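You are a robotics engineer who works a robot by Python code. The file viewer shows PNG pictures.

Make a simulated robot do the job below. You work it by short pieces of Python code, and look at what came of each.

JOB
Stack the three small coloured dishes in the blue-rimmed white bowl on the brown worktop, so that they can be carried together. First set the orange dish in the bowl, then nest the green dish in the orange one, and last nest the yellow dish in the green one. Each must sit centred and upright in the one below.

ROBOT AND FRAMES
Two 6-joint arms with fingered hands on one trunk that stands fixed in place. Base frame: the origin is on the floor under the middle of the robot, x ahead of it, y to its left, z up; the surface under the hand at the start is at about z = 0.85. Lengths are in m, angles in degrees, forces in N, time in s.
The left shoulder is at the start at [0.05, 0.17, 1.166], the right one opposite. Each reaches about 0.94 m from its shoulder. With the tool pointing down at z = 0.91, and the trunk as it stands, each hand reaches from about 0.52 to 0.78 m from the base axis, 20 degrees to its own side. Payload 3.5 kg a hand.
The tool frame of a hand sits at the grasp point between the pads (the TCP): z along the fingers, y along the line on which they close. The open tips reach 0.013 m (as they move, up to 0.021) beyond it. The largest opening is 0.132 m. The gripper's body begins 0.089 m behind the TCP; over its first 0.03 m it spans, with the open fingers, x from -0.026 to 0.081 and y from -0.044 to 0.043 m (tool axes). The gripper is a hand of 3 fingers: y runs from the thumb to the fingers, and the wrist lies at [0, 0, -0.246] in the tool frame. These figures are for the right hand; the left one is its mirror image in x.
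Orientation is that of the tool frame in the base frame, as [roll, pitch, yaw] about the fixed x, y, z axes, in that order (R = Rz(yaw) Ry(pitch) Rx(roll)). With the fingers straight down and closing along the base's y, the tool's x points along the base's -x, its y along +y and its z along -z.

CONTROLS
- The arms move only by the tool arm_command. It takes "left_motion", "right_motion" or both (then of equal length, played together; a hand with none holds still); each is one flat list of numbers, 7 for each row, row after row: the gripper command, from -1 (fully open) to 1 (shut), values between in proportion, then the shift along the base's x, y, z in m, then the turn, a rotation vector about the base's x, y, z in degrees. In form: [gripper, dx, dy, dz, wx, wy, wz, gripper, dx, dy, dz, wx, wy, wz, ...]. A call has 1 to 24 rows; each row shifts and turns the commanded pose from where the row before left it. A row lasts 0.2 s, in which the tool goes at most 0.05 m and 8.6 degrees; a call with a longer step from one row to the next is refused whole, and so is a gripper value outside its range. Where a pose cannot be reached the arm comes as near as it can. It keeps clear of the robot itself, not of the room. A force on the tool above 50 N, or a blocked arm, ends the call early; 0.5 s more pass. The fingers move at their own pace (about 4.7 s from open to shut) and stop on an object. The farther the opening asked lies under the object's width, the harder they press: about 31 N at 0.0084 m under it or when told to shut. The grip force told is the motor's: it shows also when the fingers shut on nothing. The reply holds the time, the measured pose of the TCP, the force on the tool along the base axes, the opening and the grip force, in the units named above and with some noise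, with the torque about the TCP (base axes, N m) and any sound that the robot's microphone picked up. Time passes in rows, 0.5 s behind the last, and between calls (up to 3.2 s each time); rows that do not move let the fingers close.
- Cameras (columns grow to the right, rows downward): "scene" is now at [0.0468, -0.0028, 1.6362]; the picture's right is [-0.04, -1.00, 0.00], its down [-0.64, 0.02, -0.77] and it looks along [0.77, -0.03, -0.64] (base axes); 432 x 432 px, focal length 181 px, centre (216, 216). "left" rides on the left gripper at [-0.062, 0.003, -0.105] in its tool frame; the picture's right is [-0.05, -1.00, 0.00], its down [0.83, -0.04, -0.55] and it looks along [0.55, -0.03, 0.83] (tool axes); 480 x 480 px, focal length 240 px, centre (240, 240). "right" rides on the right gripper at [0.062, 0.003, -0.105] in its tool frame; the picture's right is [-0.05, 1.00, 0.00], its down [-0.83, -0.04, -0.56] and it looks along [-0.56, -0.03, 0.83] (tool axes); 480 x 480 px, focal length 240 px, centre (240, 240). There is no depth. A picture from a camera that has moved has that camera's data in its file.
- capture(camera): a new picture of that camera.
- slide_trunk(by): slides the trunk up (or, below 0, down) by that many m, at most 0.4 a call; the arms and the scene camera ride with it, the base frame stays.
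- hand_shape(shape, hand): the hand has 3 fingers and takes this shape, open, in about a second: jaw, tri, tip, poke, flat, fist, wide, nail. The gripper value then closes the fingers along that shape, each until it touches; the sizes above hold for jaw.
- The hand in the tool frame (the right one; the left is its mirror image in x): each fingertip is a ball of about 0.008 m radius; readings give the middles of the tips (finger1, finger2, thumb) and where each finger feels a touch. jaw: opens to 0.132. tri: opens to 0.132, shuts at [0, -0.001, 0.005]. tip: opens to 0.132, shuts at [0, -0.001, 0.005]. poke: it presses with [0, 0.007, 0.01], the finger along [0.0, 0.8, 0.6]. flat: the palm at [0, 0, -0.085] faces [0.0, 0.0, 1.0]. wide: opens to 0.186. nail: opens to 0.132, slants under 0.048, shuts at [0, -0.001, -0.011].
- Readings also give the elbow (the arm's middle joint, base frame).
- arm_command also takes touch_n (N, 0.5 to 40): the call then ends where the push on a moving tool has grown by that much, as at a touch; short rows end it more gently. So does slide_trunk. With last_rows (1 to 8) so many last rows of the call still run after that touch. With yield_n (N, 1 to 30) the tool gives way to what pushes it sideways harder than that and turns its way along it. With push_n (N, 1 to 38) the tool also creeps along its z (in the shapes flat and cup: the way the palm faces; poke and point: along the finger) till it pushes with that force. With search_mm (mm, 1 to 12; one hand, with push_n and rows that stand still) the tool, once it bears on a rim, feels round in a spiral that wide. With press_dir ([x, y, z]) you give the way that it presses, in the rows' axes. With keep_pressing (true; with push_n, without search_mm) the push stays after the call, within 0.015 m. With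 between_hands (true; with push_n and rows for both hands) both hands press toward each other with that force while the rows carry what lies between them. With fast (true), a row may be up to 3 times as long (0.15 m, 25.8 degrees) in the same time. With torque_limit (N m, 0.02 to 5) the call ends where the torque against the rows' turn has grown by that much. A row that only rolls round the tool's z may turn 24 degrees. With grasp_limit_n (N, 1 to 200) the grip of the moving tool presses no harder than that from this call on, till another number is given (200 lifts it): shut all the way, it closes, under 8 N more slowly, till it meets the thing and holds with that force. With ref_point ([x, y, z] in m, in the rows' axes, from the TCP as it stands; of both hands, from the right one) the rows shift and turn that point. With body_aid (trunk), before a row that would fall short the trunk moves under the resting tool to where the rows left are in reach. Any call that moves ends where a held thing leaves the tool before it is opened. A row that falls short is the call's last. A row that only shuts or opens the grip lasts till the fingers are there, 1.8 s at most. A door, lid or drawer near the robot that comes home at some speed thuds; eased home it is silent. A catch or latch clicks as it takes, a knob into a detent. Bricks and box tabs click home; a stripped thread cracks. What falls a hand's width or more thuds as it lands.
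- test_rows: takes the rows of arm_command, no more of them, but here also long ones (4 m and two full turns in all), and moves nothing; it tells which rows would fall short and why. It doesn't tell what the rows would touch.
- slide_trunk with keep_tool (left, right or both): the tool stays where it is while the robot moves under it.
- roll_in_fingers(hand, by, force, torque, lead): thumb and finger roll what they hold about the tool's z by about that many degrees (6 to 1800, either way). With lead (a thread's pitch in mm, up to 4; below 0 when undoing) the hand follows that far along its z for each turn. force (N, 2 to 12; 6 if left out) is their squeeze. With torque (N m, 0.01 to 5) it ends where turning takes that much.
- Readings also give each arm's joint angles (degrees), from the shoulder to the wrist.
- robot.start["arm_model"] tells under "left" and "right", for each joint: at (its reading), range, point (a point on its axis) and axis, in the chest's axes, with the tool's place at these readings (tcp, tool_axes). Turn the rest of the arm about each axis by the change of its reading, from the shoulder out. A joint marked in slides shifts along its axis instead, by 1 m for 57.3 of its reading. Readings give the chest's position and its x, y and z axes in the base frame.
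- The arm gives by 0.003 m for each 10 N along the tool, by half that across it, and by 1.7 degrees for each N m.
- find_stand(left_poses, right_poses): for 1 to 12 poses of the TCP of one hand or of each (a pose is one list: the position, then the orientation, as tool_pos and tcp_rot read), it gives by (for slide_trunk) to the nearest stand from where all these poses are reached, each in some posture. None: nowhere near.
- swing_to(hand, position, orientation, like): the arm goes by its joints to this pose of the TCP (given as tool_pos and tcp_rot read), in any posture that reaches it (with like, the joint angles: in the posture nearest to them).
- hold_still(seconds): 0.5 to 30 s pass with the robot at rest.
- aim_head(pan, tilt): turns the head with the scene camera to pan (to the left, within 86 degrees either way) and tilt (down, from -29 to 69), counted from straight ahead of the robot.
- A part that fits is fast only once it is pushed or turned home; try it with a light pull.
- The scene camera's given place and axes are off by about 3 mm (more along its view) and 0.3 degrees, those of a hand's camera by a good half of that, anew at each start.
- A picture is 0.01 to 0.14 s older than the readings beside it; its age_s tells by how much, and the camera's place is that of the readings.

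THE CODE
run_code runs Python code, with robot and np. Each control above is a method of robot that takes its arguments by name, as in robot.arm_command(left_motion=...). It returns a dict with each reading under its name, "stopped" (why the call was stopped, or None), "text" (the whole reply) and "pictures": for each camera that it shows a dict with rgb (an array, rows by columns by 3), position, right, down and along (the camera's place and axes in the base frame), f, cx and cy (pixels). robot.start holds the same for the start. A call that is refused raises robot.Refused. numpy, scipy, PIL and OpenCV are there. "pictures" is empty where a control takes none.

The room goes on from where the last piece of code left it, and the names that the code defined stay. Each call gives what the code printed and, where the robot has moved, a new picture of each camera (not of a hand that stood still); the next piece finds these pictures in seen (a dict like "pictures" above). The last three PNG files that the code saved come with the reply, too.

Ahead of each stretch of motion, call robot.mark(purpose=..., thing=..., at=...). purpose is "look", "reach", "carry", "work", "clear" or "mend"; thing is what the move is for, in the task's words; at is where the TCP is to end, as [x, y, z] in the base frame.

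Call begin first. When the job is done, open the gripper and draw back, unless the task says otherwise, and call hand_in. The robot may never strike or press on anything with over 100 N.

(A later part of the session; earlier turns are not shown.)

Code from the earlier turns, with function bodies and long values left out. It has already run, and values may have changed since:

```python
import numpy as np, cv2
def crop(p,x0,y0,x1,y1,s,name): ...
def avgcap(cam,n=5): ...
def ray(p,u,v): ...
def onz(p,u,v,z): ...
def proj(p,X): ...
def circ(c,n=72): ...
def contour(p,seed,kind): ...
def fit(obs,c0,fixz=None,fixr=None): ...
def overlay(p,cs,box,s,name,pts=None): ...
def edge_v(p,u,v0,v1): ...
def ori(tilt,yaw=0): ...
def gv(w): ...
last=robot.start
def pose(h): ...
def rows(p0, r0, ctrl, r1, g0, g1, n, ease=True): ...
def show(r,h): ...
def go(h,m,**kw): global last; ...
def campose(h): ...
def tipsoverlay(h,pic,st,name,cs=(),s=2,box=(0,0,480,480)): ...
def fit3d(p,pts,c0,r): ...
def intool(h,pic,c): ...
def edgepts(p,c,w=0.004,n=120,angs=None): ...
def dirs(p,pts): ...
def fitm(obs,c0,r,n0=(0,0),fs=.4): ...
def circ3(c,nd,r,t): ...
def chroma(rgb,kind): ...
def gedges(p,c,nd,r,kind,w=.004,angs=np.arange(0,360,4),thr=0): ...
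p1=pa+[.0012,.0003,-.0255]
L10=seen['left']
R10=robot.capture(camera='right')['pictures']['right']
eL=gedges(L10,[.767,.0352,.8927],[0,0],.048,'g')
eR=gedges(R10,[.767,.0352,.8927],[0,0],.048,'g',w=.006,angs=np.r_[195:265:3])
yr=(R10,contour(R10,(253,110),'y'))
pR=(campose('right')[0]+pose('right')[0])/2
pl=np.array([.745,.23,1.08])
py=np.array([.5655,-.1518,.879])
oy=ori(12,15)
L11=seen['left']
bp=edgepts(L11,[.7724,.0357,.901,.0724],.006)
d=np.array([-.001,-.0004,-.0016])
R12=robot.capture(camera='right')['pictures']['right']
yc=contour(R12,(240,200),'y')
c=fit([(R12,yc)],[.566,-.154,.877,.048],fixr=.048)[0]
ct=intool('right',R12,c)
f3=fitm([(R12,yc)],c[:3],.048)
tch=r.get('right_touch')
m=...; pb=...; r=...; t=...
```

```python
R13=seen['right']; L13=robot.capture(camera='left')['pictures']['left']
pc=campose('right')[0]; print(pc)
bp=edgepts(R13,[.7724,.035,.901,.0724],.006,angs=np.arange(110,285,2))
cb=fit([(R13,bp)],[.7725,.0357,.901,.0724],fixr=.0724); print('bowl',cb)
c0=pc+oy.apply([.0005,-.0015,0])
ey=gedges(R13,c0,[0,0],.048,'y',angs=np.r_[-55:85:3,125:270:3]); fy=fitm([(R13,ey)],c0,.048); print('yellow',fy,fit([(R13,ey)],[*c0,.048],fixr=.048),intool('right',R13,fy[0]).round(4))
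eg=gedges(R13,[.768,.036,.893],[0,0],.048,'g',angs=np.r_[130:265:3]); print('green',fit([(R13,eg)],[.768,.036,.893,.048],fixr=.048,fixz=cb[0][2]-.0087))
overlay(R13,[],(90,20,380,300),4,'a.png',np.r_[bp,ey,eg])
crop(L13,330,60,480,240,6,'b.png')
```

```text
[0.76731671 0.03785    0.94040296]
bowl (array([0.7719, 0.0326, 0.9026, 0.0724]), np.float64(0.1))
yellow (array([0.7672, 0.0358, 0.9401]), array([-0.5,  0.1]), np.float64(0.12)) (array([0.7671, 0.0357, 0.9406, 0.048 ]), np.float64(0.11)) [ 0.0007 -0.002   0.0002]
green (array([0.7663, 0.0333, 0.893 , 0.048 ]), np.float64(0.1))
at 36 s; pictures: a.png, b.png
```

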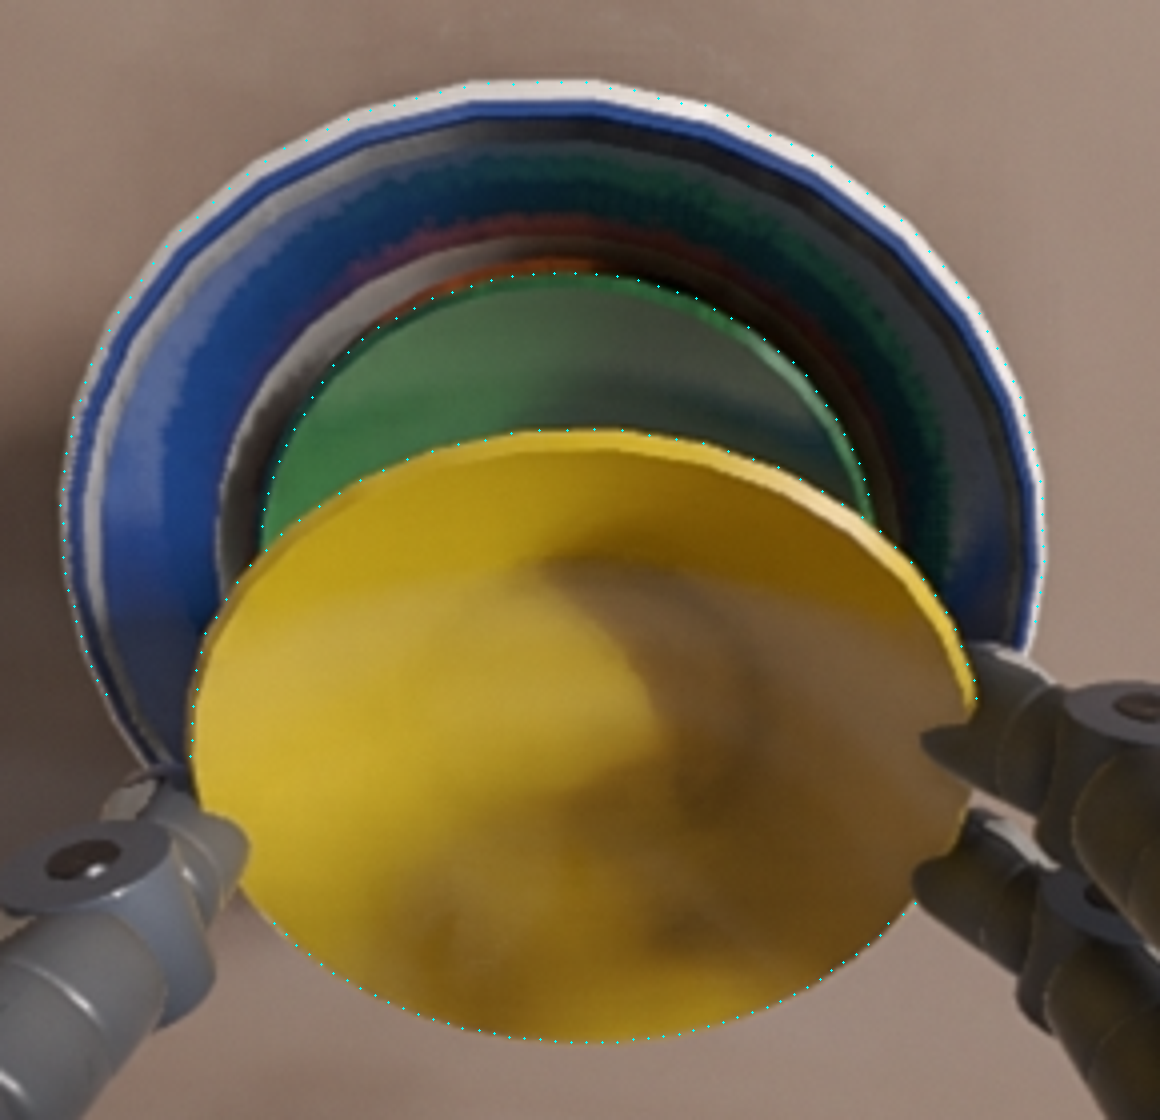

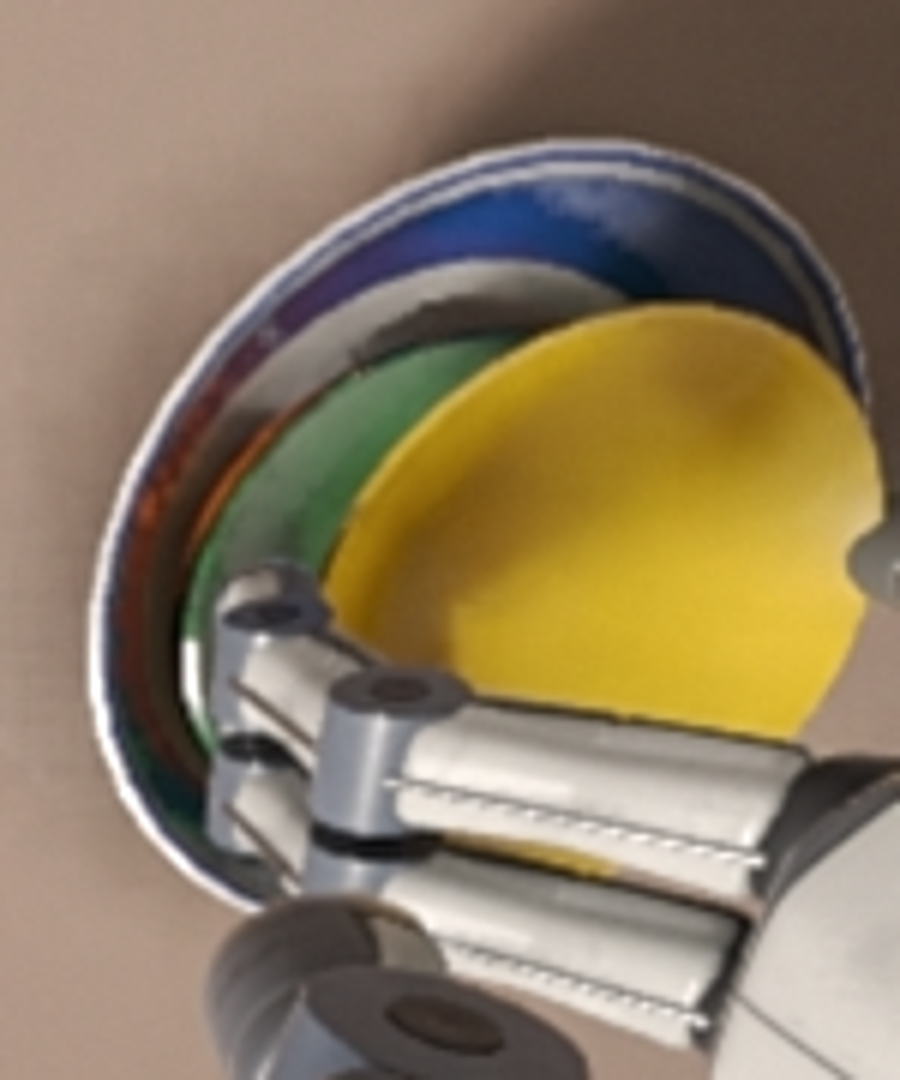

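```python
p2=pb+[.001,-.0026,-.0355]
robot.mark(purpose='carry',thing='yellow dish',at=[float(x) for x in p2])
r=go('right',rows(pb,oy,[p2],oy,gv(.08),gv(.08),7),touch_n=2.5)
R14=robot.capture(camera='right')['pictures']['right']; L14=robot.capture(camera='left')['pictures']['left']
pc=campose('right')[0]; print(pc)
bp=edgepts(R14,[.7724,.034,.902,.0724],.006,angs=np.arange(110,285,2))
cb=fit([(R14,bp)],[.7725,.0357,.901,.0724],fixr=.0724); print('bowl',cb)
c0=pc+oy.apply([.0005,-.0015,0])
ey=gedges(R14,c0,[0,0],.048,'y',angs=np.r_[-55:85:3,125:270:3]); fy=fitm([(R14,ey)],c0,.048); print('yellow',fy,intool('right',R14,fy[0]).round(4))
crop(L14,330,60,480,240,6,'b.png')
```

```text
stopped: stopped in row 7 (right hand): the force on the tool changed by as much as was asked; the commanded pose now lies on the row's line, as far along as the tool got t 38.1
  right_tool_pos [0.7663, 0.038, 0.9071]
  right_tcp_rot [180.0, 11.8, -165.2]
  right_ft_force [-0.1, 0.2, 1.0]
  right_torque [0.06, 0.01, -0.02]
  right_width 0.0814
  right_gripper_force 5.6
  right_shape jaw
  right_fingertips [[0.012, 0.0457, 0.0054], [-0.012, 0.0479, 0.0054], [0.0001, -0.0545, 0.0052]]
  right_touch [[0.0099, 0.0414, 0.0028], [-0.0085, 0.0436, 0.0018], [0.0019, -0.0491, 0.0007]]
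  right_joint angles [-16.2, 88.7, 0.0, 15.7, -0.2, -76.7, -88.7]
  right_elbow [0.6173, -0.0038, 1.1511]
  chest position [0.002, 0.0007, 1.1646]
[0.76710235 0.03708743 0.90699768]
bowl (array([0.7715, 0.0342, 0.9027, 0.0724]), np.float64(0.09))
yellow (array([0.7665, 0.0354, 0.9072]), array([ 0.1, -0.1]), np.float64(0.1)) [ 0.001  -0.0015 -0.0004]
at 38 s; pictures: scene, right, b.png
```

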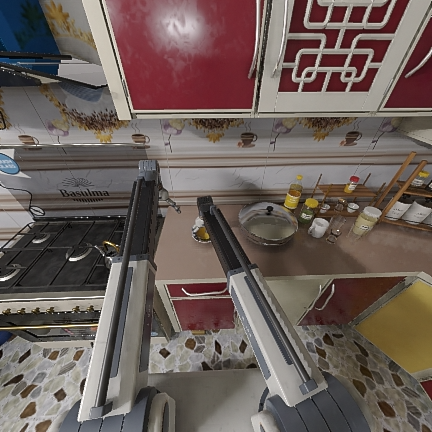

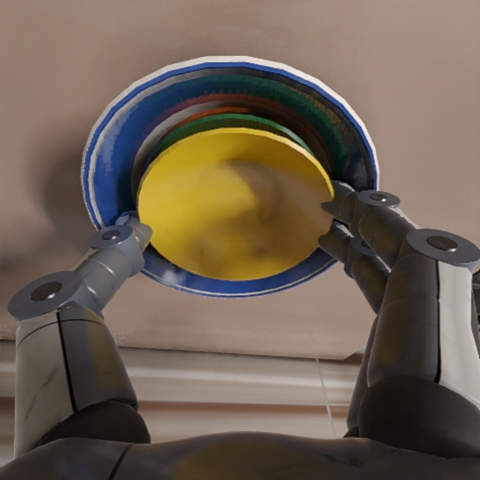

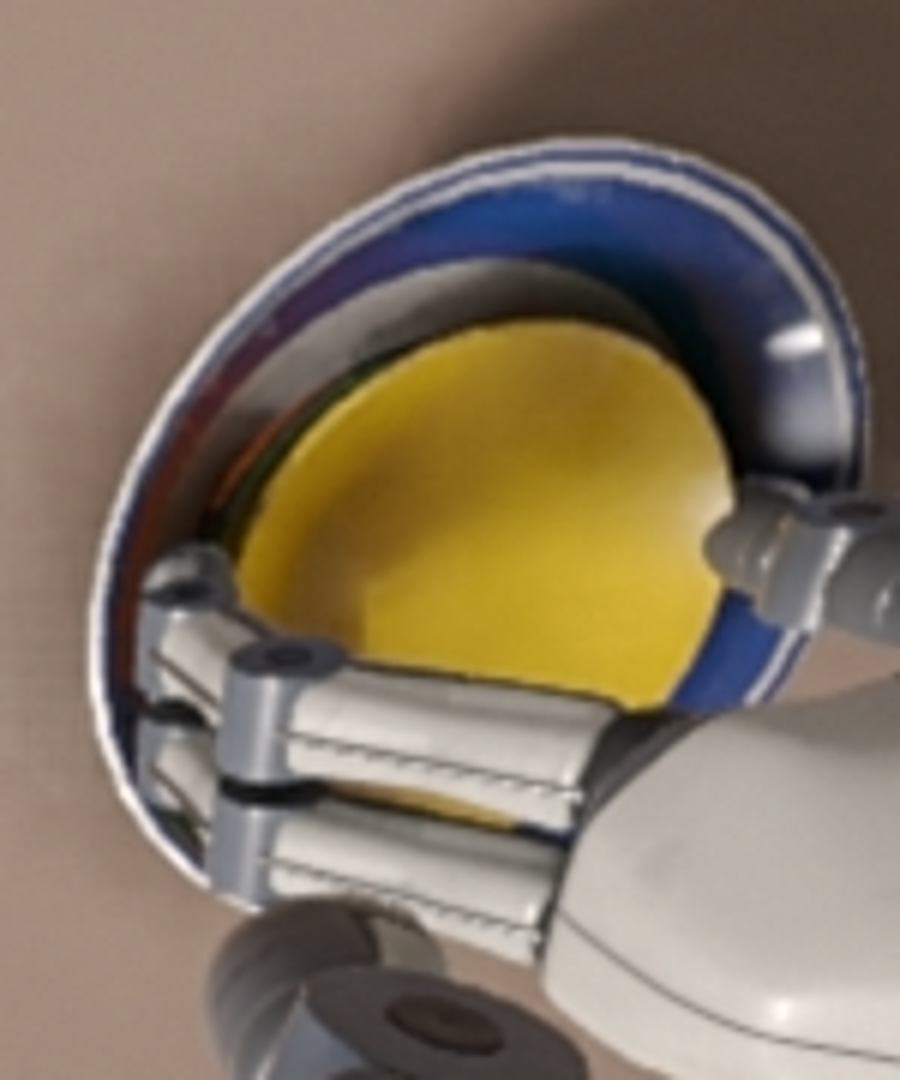

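```python
def stackR(Rp,yellow=True):
    bp=edgepts(Rp,[.7724,.034,.902,.0724],.007,angs=np.arange(110,285,2))
    cb=fit([(Rp,bp)],[.7725,.0357,.901,.0724],fixr=.0724); print('bowl',cb)
    eg=gedges(Rp,cb[0][:3]+[-.003,0,-.009],[0,0],.048,'g',w=.005,angs=np.r_[160:232:2]); print('green',fit([(Rp,eg)],[.768,.036,.893,.048],fixr=.048,fixz=cb[0][2]-.0087))
    return bp,eg
stackR(R14)
q0=np.array([.7675,.037,.9068]); q1=q0+[.0095,-.0013,.0008]; oy2=ori(13.2,15)
m=rows(q0,oy,[q1],oy2,gv(.08),gv(.08),4)
t=robot.test_rows(right_motion=m)['text']; print(t)
if t.startswith('every'):
    robot.mark(purpose='carry',thing='yellow dish',at=[float(x) for x in q1])
    r=go('right',m,touch_n=4)
    R15=robot.capture(camera='right')['pictures']['right']; L15=robot.capture(camera='left')['pictures']['left']
    pc=campose('right')[0]; print(pc)
    bp,eg=stackR(R15)
    c0=pc+oy.apply([.001,-.0015,0])
    ey=gedges(R15,c0,[0,0],.048,'y',angs=np.r_[-55:85:3,125:270:3]); fy=fitm([(R15,ey)],c0,.048); print('yellow',fy,intool('right',R15,fy[0]).round(4))
    overlay(R15,[],(70,20,400,310),3,'a.png',np.r_[bp,ey,eg])
    crop(L15,330,60,480,240,6,'b.png')
```

```text
bowl (array([0.7716, 0.0342, 0.9027, 0.0724]), np.float64(0.18))
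green (array([0.7664, 0.034 , 0.893 , 0.048 ]), np.float64(0.07))
every row is in reach
right fingertips at the last pose, as now bent (base frame): [[0.754, 0.077, 0.9], [0.776, 0.085, 0.905], [0.791, -0.018, 0.903]]
stopped: None t 39.4
  right_tool_pos [0.7746, 0.0357, 0.9075]
  right_tcp_rot [-179.9, 13.0, -165.0]
  right_ft_force [-1.9, 1.2, 2.0]
  right_torque [-0.03, 0.01, 0.0]
  right_width 0.0819
  right_gripper_force 6.4
  right_shape jaw
  right_fingertips [[0.012, 0.0457, 0.0054], [-0.0119, 0.049, 0.0049], [-0.0008, -0.055, 0.0038]]
  right_touch [[0.0108, 0.0417, 0.0021], [-0.0088, 0.0444, 0.0022], [-0.0006, -0.0514, 0.0043]]
  right_joint angles [-15.9, 88.6, 0.0, 15.9, -0.3, -75.5, -89.0]
  right_elbow [0.6255, -0.0043, 1.1489]
  chest position [0.0017, 0.0008, 1.1646]
[0.77609024 0.03567367 0.90764337]
bowl (array([0.7726, 0.033 , 0.9027, 0.0724]), np.float64(0.13))
green (array([0.7715, 0.0309, 0.893 , 0.048 ]), np.float64(0.11))
yellow (array([0.7755, 0.0338, 0.908 ]), array([-1.1, -0.1]), np.float64(0.1)) [ 0.0009 -0.0017 -0.0006]
at 39 s; pictures: scene, right, a.png, b.png
```

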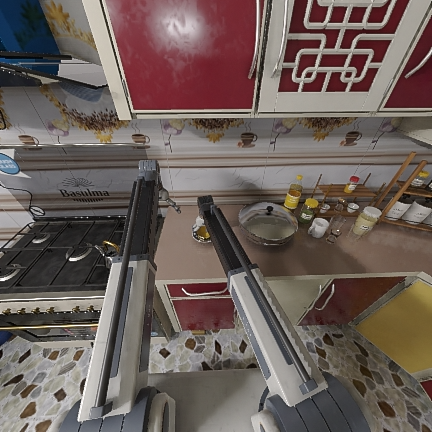

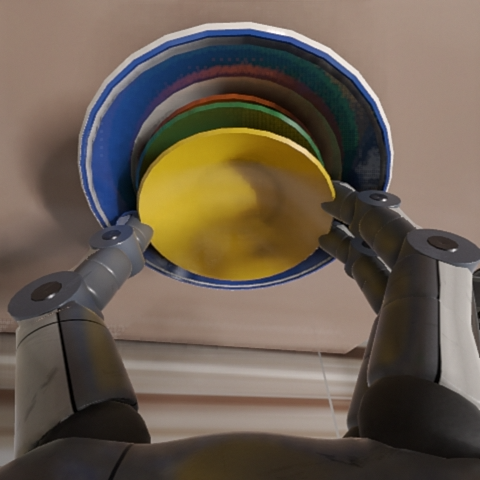

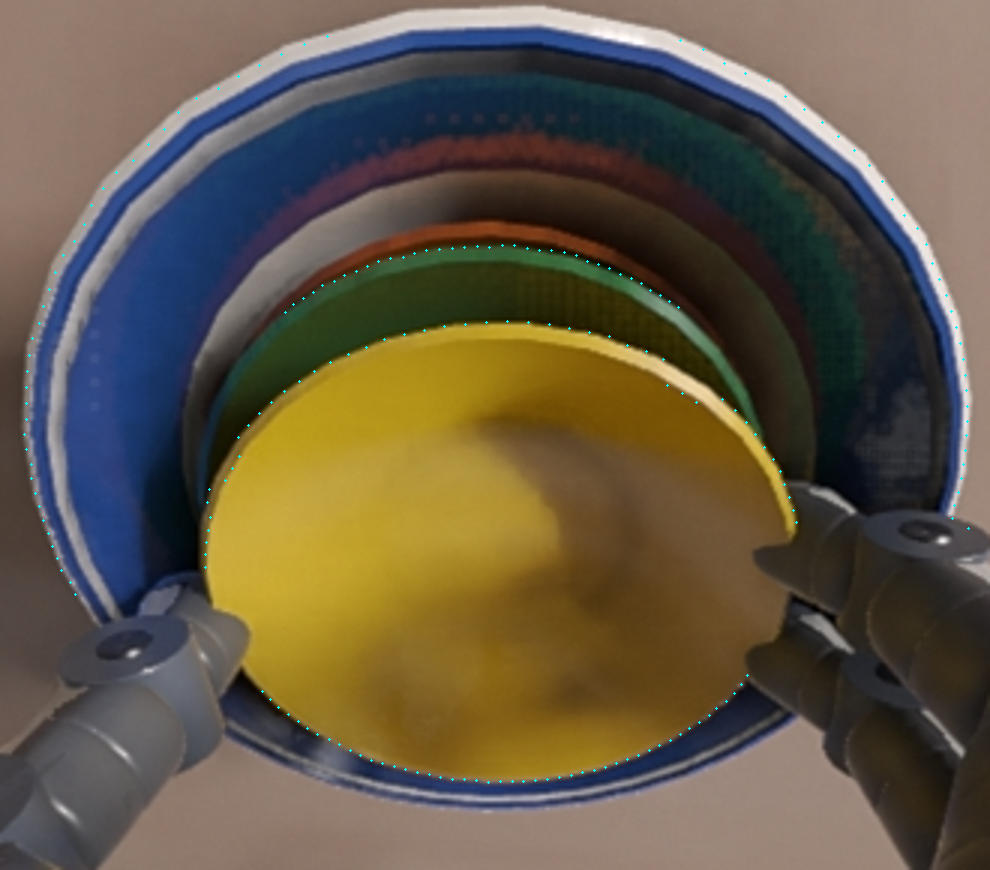

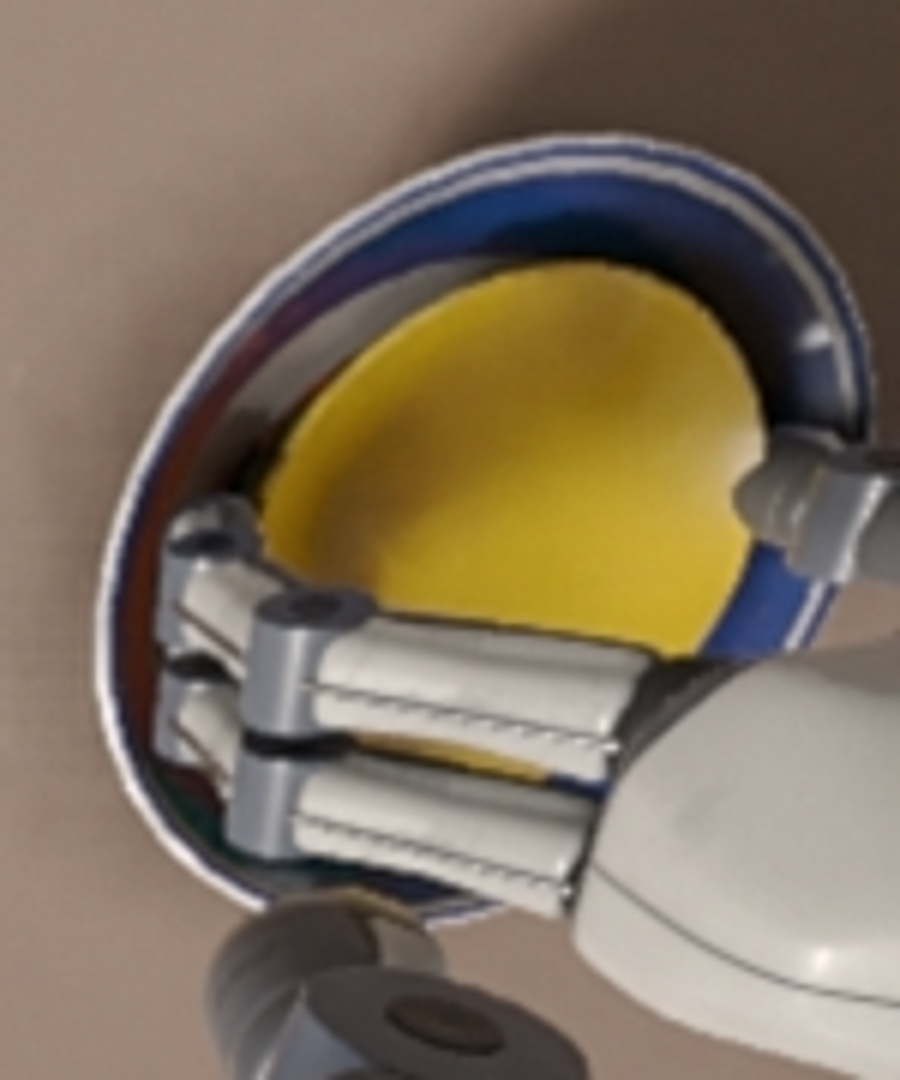

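```python
q2=q1+[-.003,-.0012,.004]
robot.mark(purpose='clear',thing='yellow dish',at=[.66,-.10,1.06])
m=rows(q1,oy2,[q2],oy2,gv(.08),gv(.08),2)+[gv(.099),0,0,0,0,0,0]
r=go('right',m)
R16=robot.capture(camera='right')['pictures']['right']; L16=robot.capture(camera='left')['pictures']['left']
bp,eg=stackR(R16)
ey=gedges(R16,[.772,.032,.902],[0,0],.048,'y',w=.007,angs=np.r_[-55:85:3,125:270:3]); fy=fitm([(R16,ey)],[.772,.032,.902],.048); print('yellow',fy,intool('right',R16,fy[0]).round(4))
overlay(R16,[],(70,20,400,310),3,'a.png',np.r_[bp,ey,eg])
crop(L16,330,60,480,240,6,'b.png')
```

```text
stopped: None t 41.3
  right_tool_pos [0.7728, 0.0345, 0.9118]
  right_tcp_rot [-179.8, 13.1, -164.9]
  right_ft_force [-0.2, -0.1, 2.2]
  right_torque [-0.07, -0.06, 0.01]
  right_width 0.097
  right_gripper_force 0.1
  right_shape jaw
  right_fingertips [[0.0114, 0.0542, 0.0058], [-0.0121, 0.0574, 0.004], [0.0004, -0.0585, 0.0038]]
  right_touch [[0.0168, 0.057, 0.0145], None, [-0.0045, -0.0645, 0.0128]]
  right_joint angles [-15.9, 89.0, 0.0, 15.7, -0.4, -75.9, -89.1]
  right_elbow [0.6209, -0.008, 1.1562]
  chest position [0.0018, 0.0007, 1.1646]
bowl (array([0.7726, 0.0311, 0.9032, 0.0724]), np.float64(0.13))
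green (array([0.7711, 0.0287, 0.893 , 0.048 ]), np.float64(0.05))
yellow (array([0.7709, 0.0287, 0.902 ]), array([-0.1,  0.5]), np.float64(0.14)) [ 0.006  -0.0027  0.0099]
at 41 s; pictures: scene, right, a.png, b.png
```

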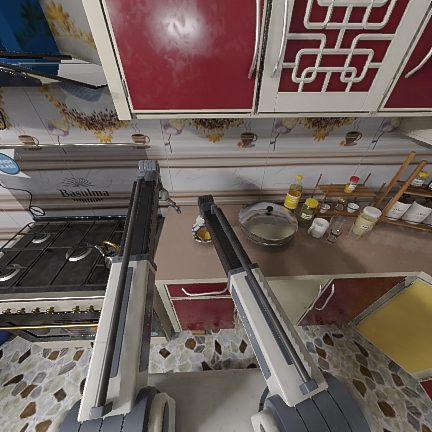

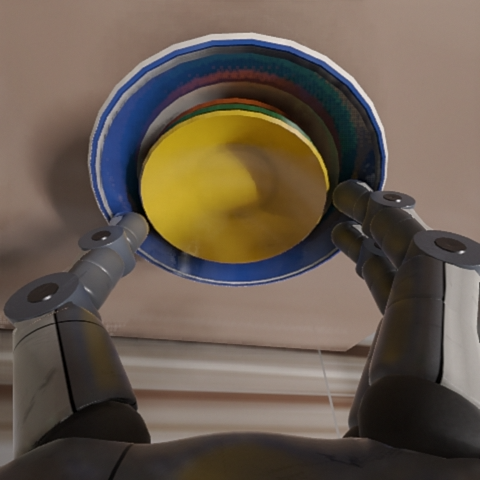

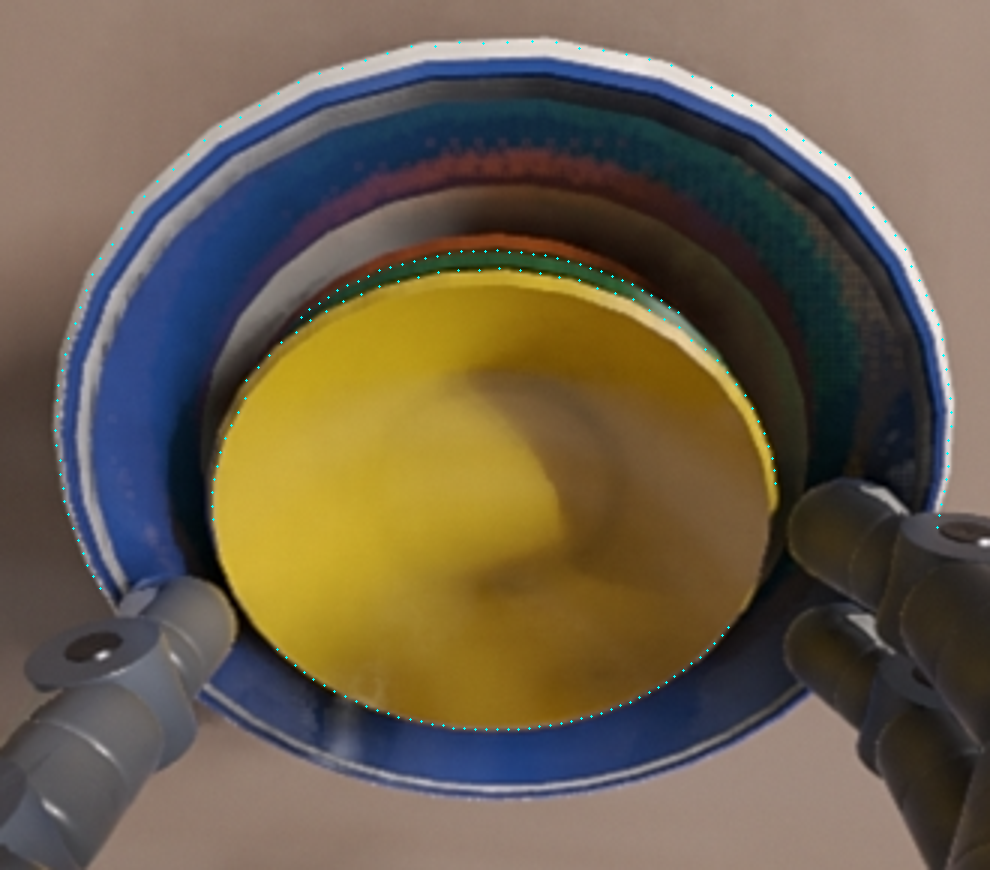

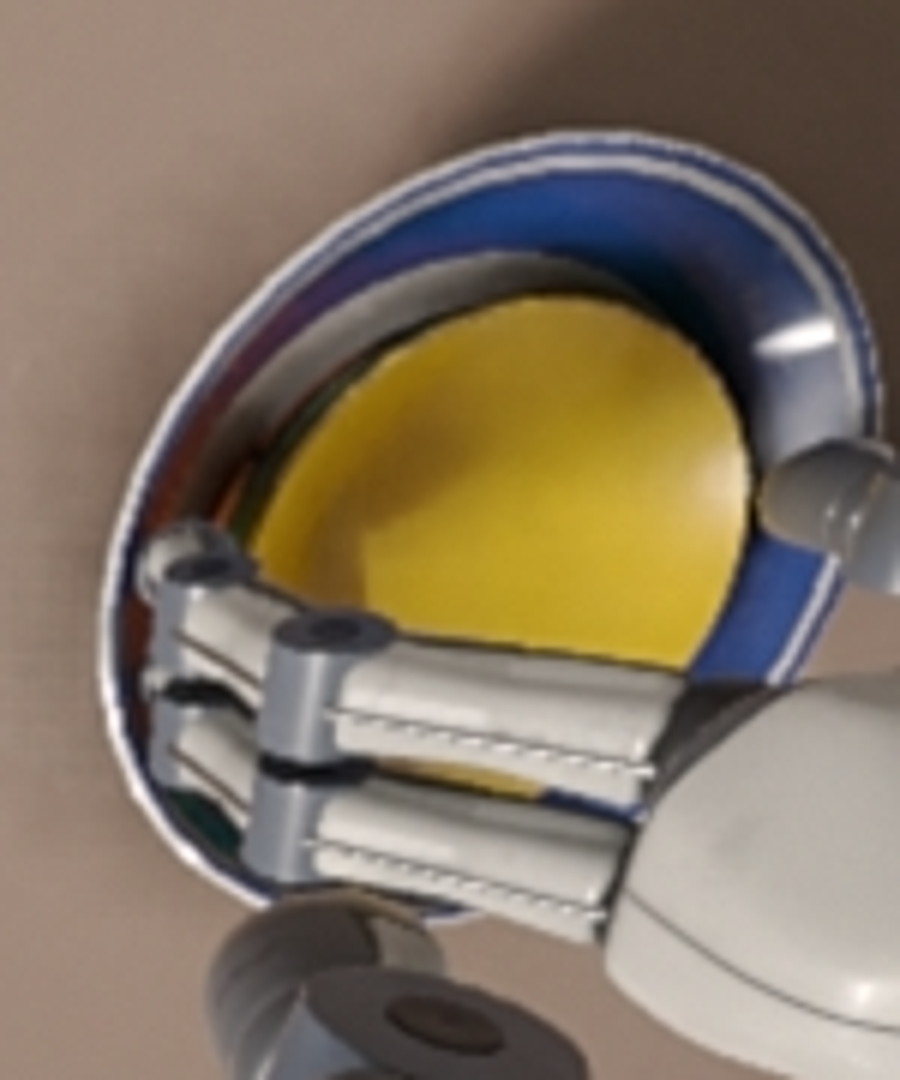

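```python
pe=np.array([.66,-.06,1.06])
robot.mark(purpose='clear',thing='yellow dish',at=[float(x) for x in pe])
m=rows(q2,oy2,[q2+[-.002,0,.11],pe],ori(5,15),gv(.099),-1,9)
for i in range(9): m[7*i]=gv(.099) if i<2 else gv(min(.132,.099+(i-1)*.0055))
r=go('right',m)
R17=robot.capture(camera='right')['pictures']['right']; L17=robot.capture(camera='left')['pictures']['left']; S17=robot.capture(camera='scene')['pictures']['scene']
for nm,p in (('R',R17),('L',L17)):
    bp=edgepts(p,[.7726,.031,.902,.0724],.007)
    print(nm,'bowl',fitm([(p,bp)],[.7725,.031,.902],.0724))
    ey=gedges(p,[.771,.029,.901],[0,0],.048,'y',w=.007); print(nm,'yellow',fitm([(p,ey)],[.771,.029,.901],.048))
u,v=proj(R17,[.772,.031,.9])[0].astype(int)
crop(R17,u-80,v-80,u+80,v+80,6,'a.png'); crop(L17,330,60,480,240,6,'b.png'); crop(S17,140,170,400,300,4,'c.png')
```

```text
stopped: None t 43.6
  right_tool_pos [0.6592, -0.0614, 1.06]
  right_tcp_rot [179.7, 5.1, -164.9]
  right_ft_force [-0.5, 0.8, 0.5]
  right_torque [0.02, -0.03, 0.03]
  right_width 0.1316
  right_gripper_force 0.1
  right_shape jaw
  right_fingertips [[0.0121, 0.0747, 0.0049], [-0.0123, 0.0735, 0.0049], [-0.0003, -0.0752, 0.0037]]
  right_joint angles [-9.8, 103.4, 0.0, 11.0, 0.6, -98.2, -95.1]
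  right_elbow [0.539, -0.0839, 1.2837]
  chest position [0.0019, 0.0005, 1.1646]
R bowl (array([0.7732, 0.0318, 0.9018]), array([-0.2,  0.2]), np.float64(0.2))
R yellow (array([0.7695, 0.0288, 0.9037]), array([0.5, 1.4]), np.float64(0.2))
L bowl (array([0.7736, 0.0315, 0.9009]), array([-0.2,  0.4]), np.float64(0.1))
L yellow (array([0.7722, 0.0314, 0.9021]), array([0.2, 0.2]), np.float64(0.2))
at 44 s; pictures: scene, right, a.png, b.png, c.png
```

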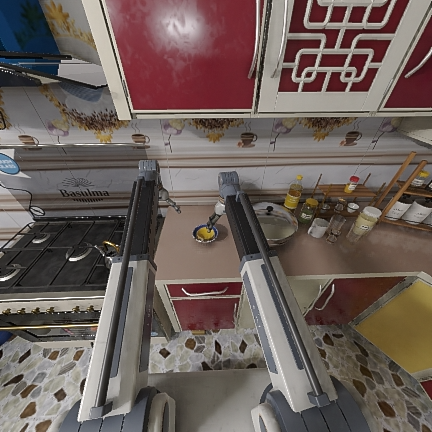

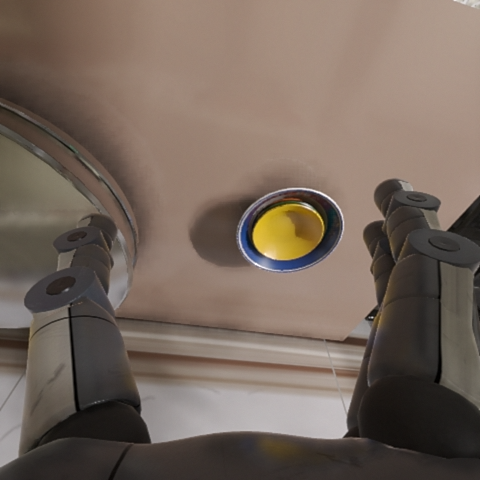

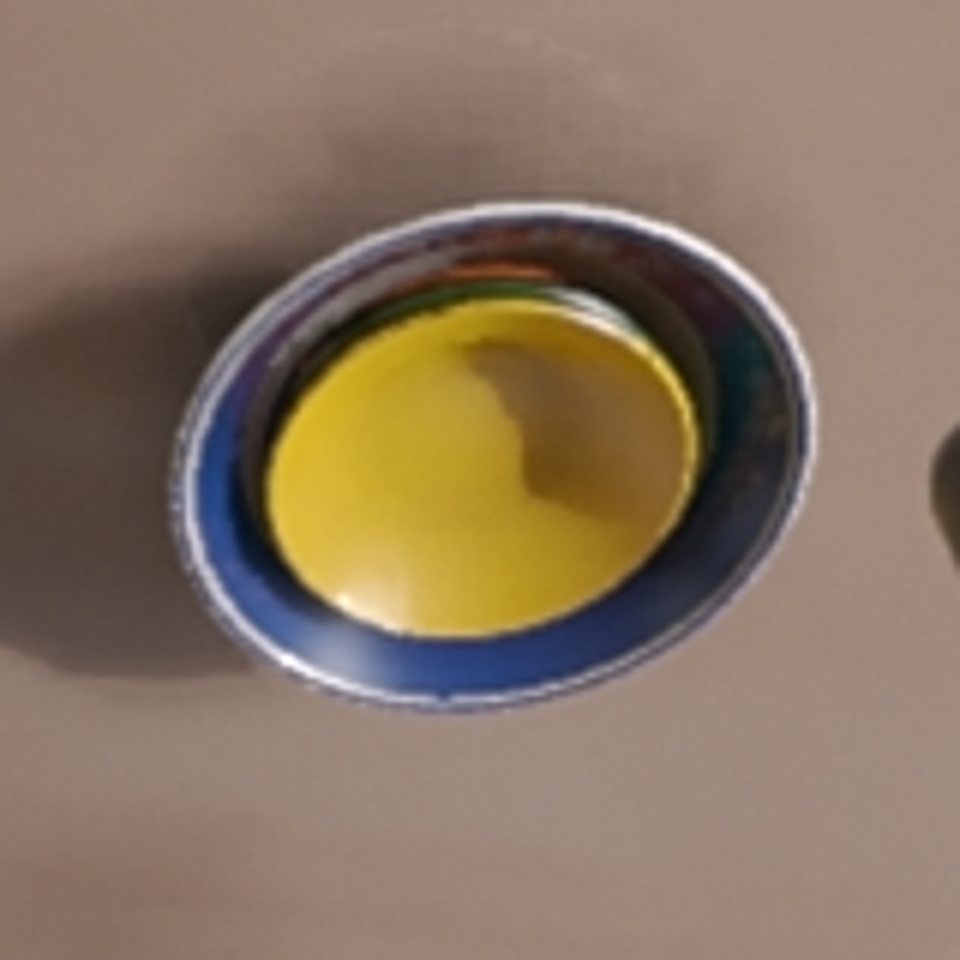

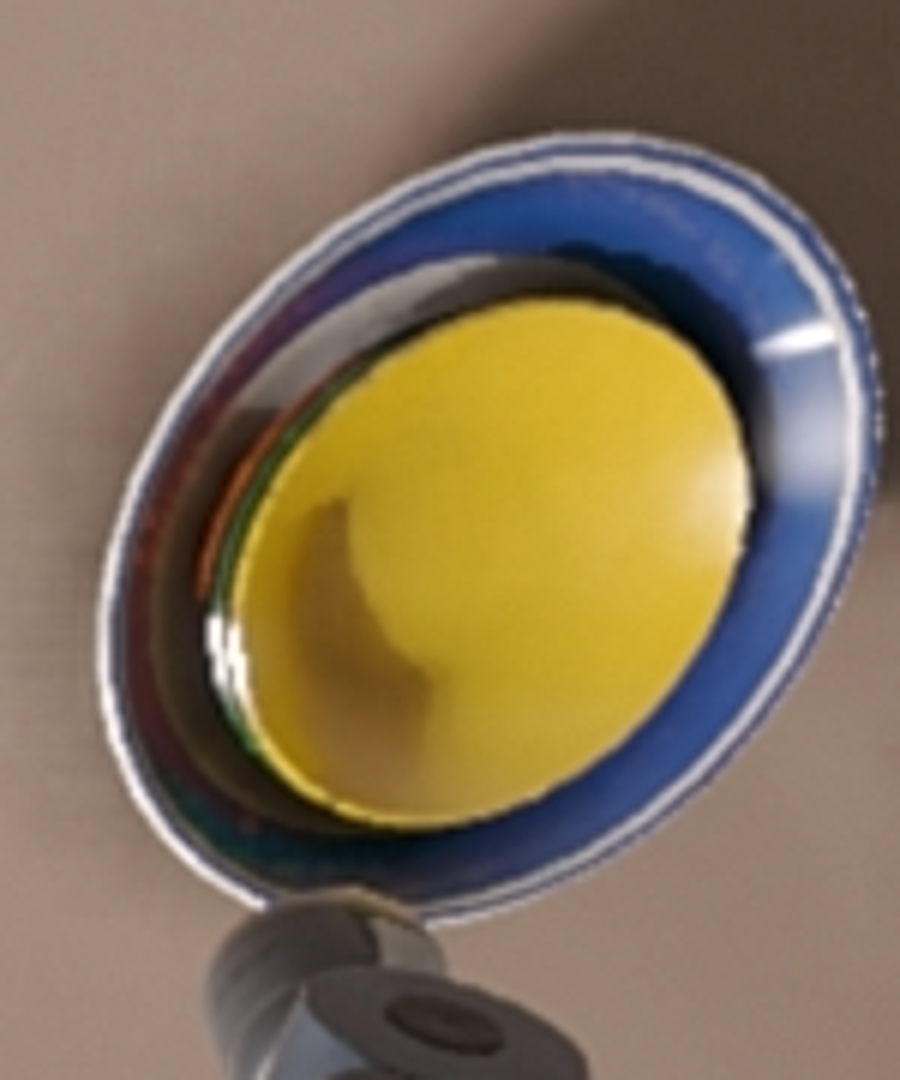

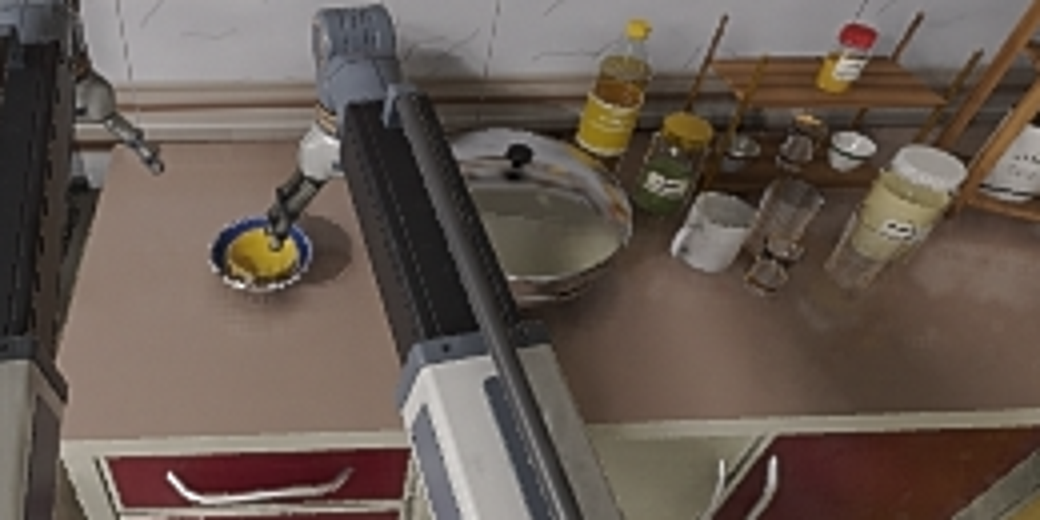

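Request:
hand_in()

```text
Handed in.
```

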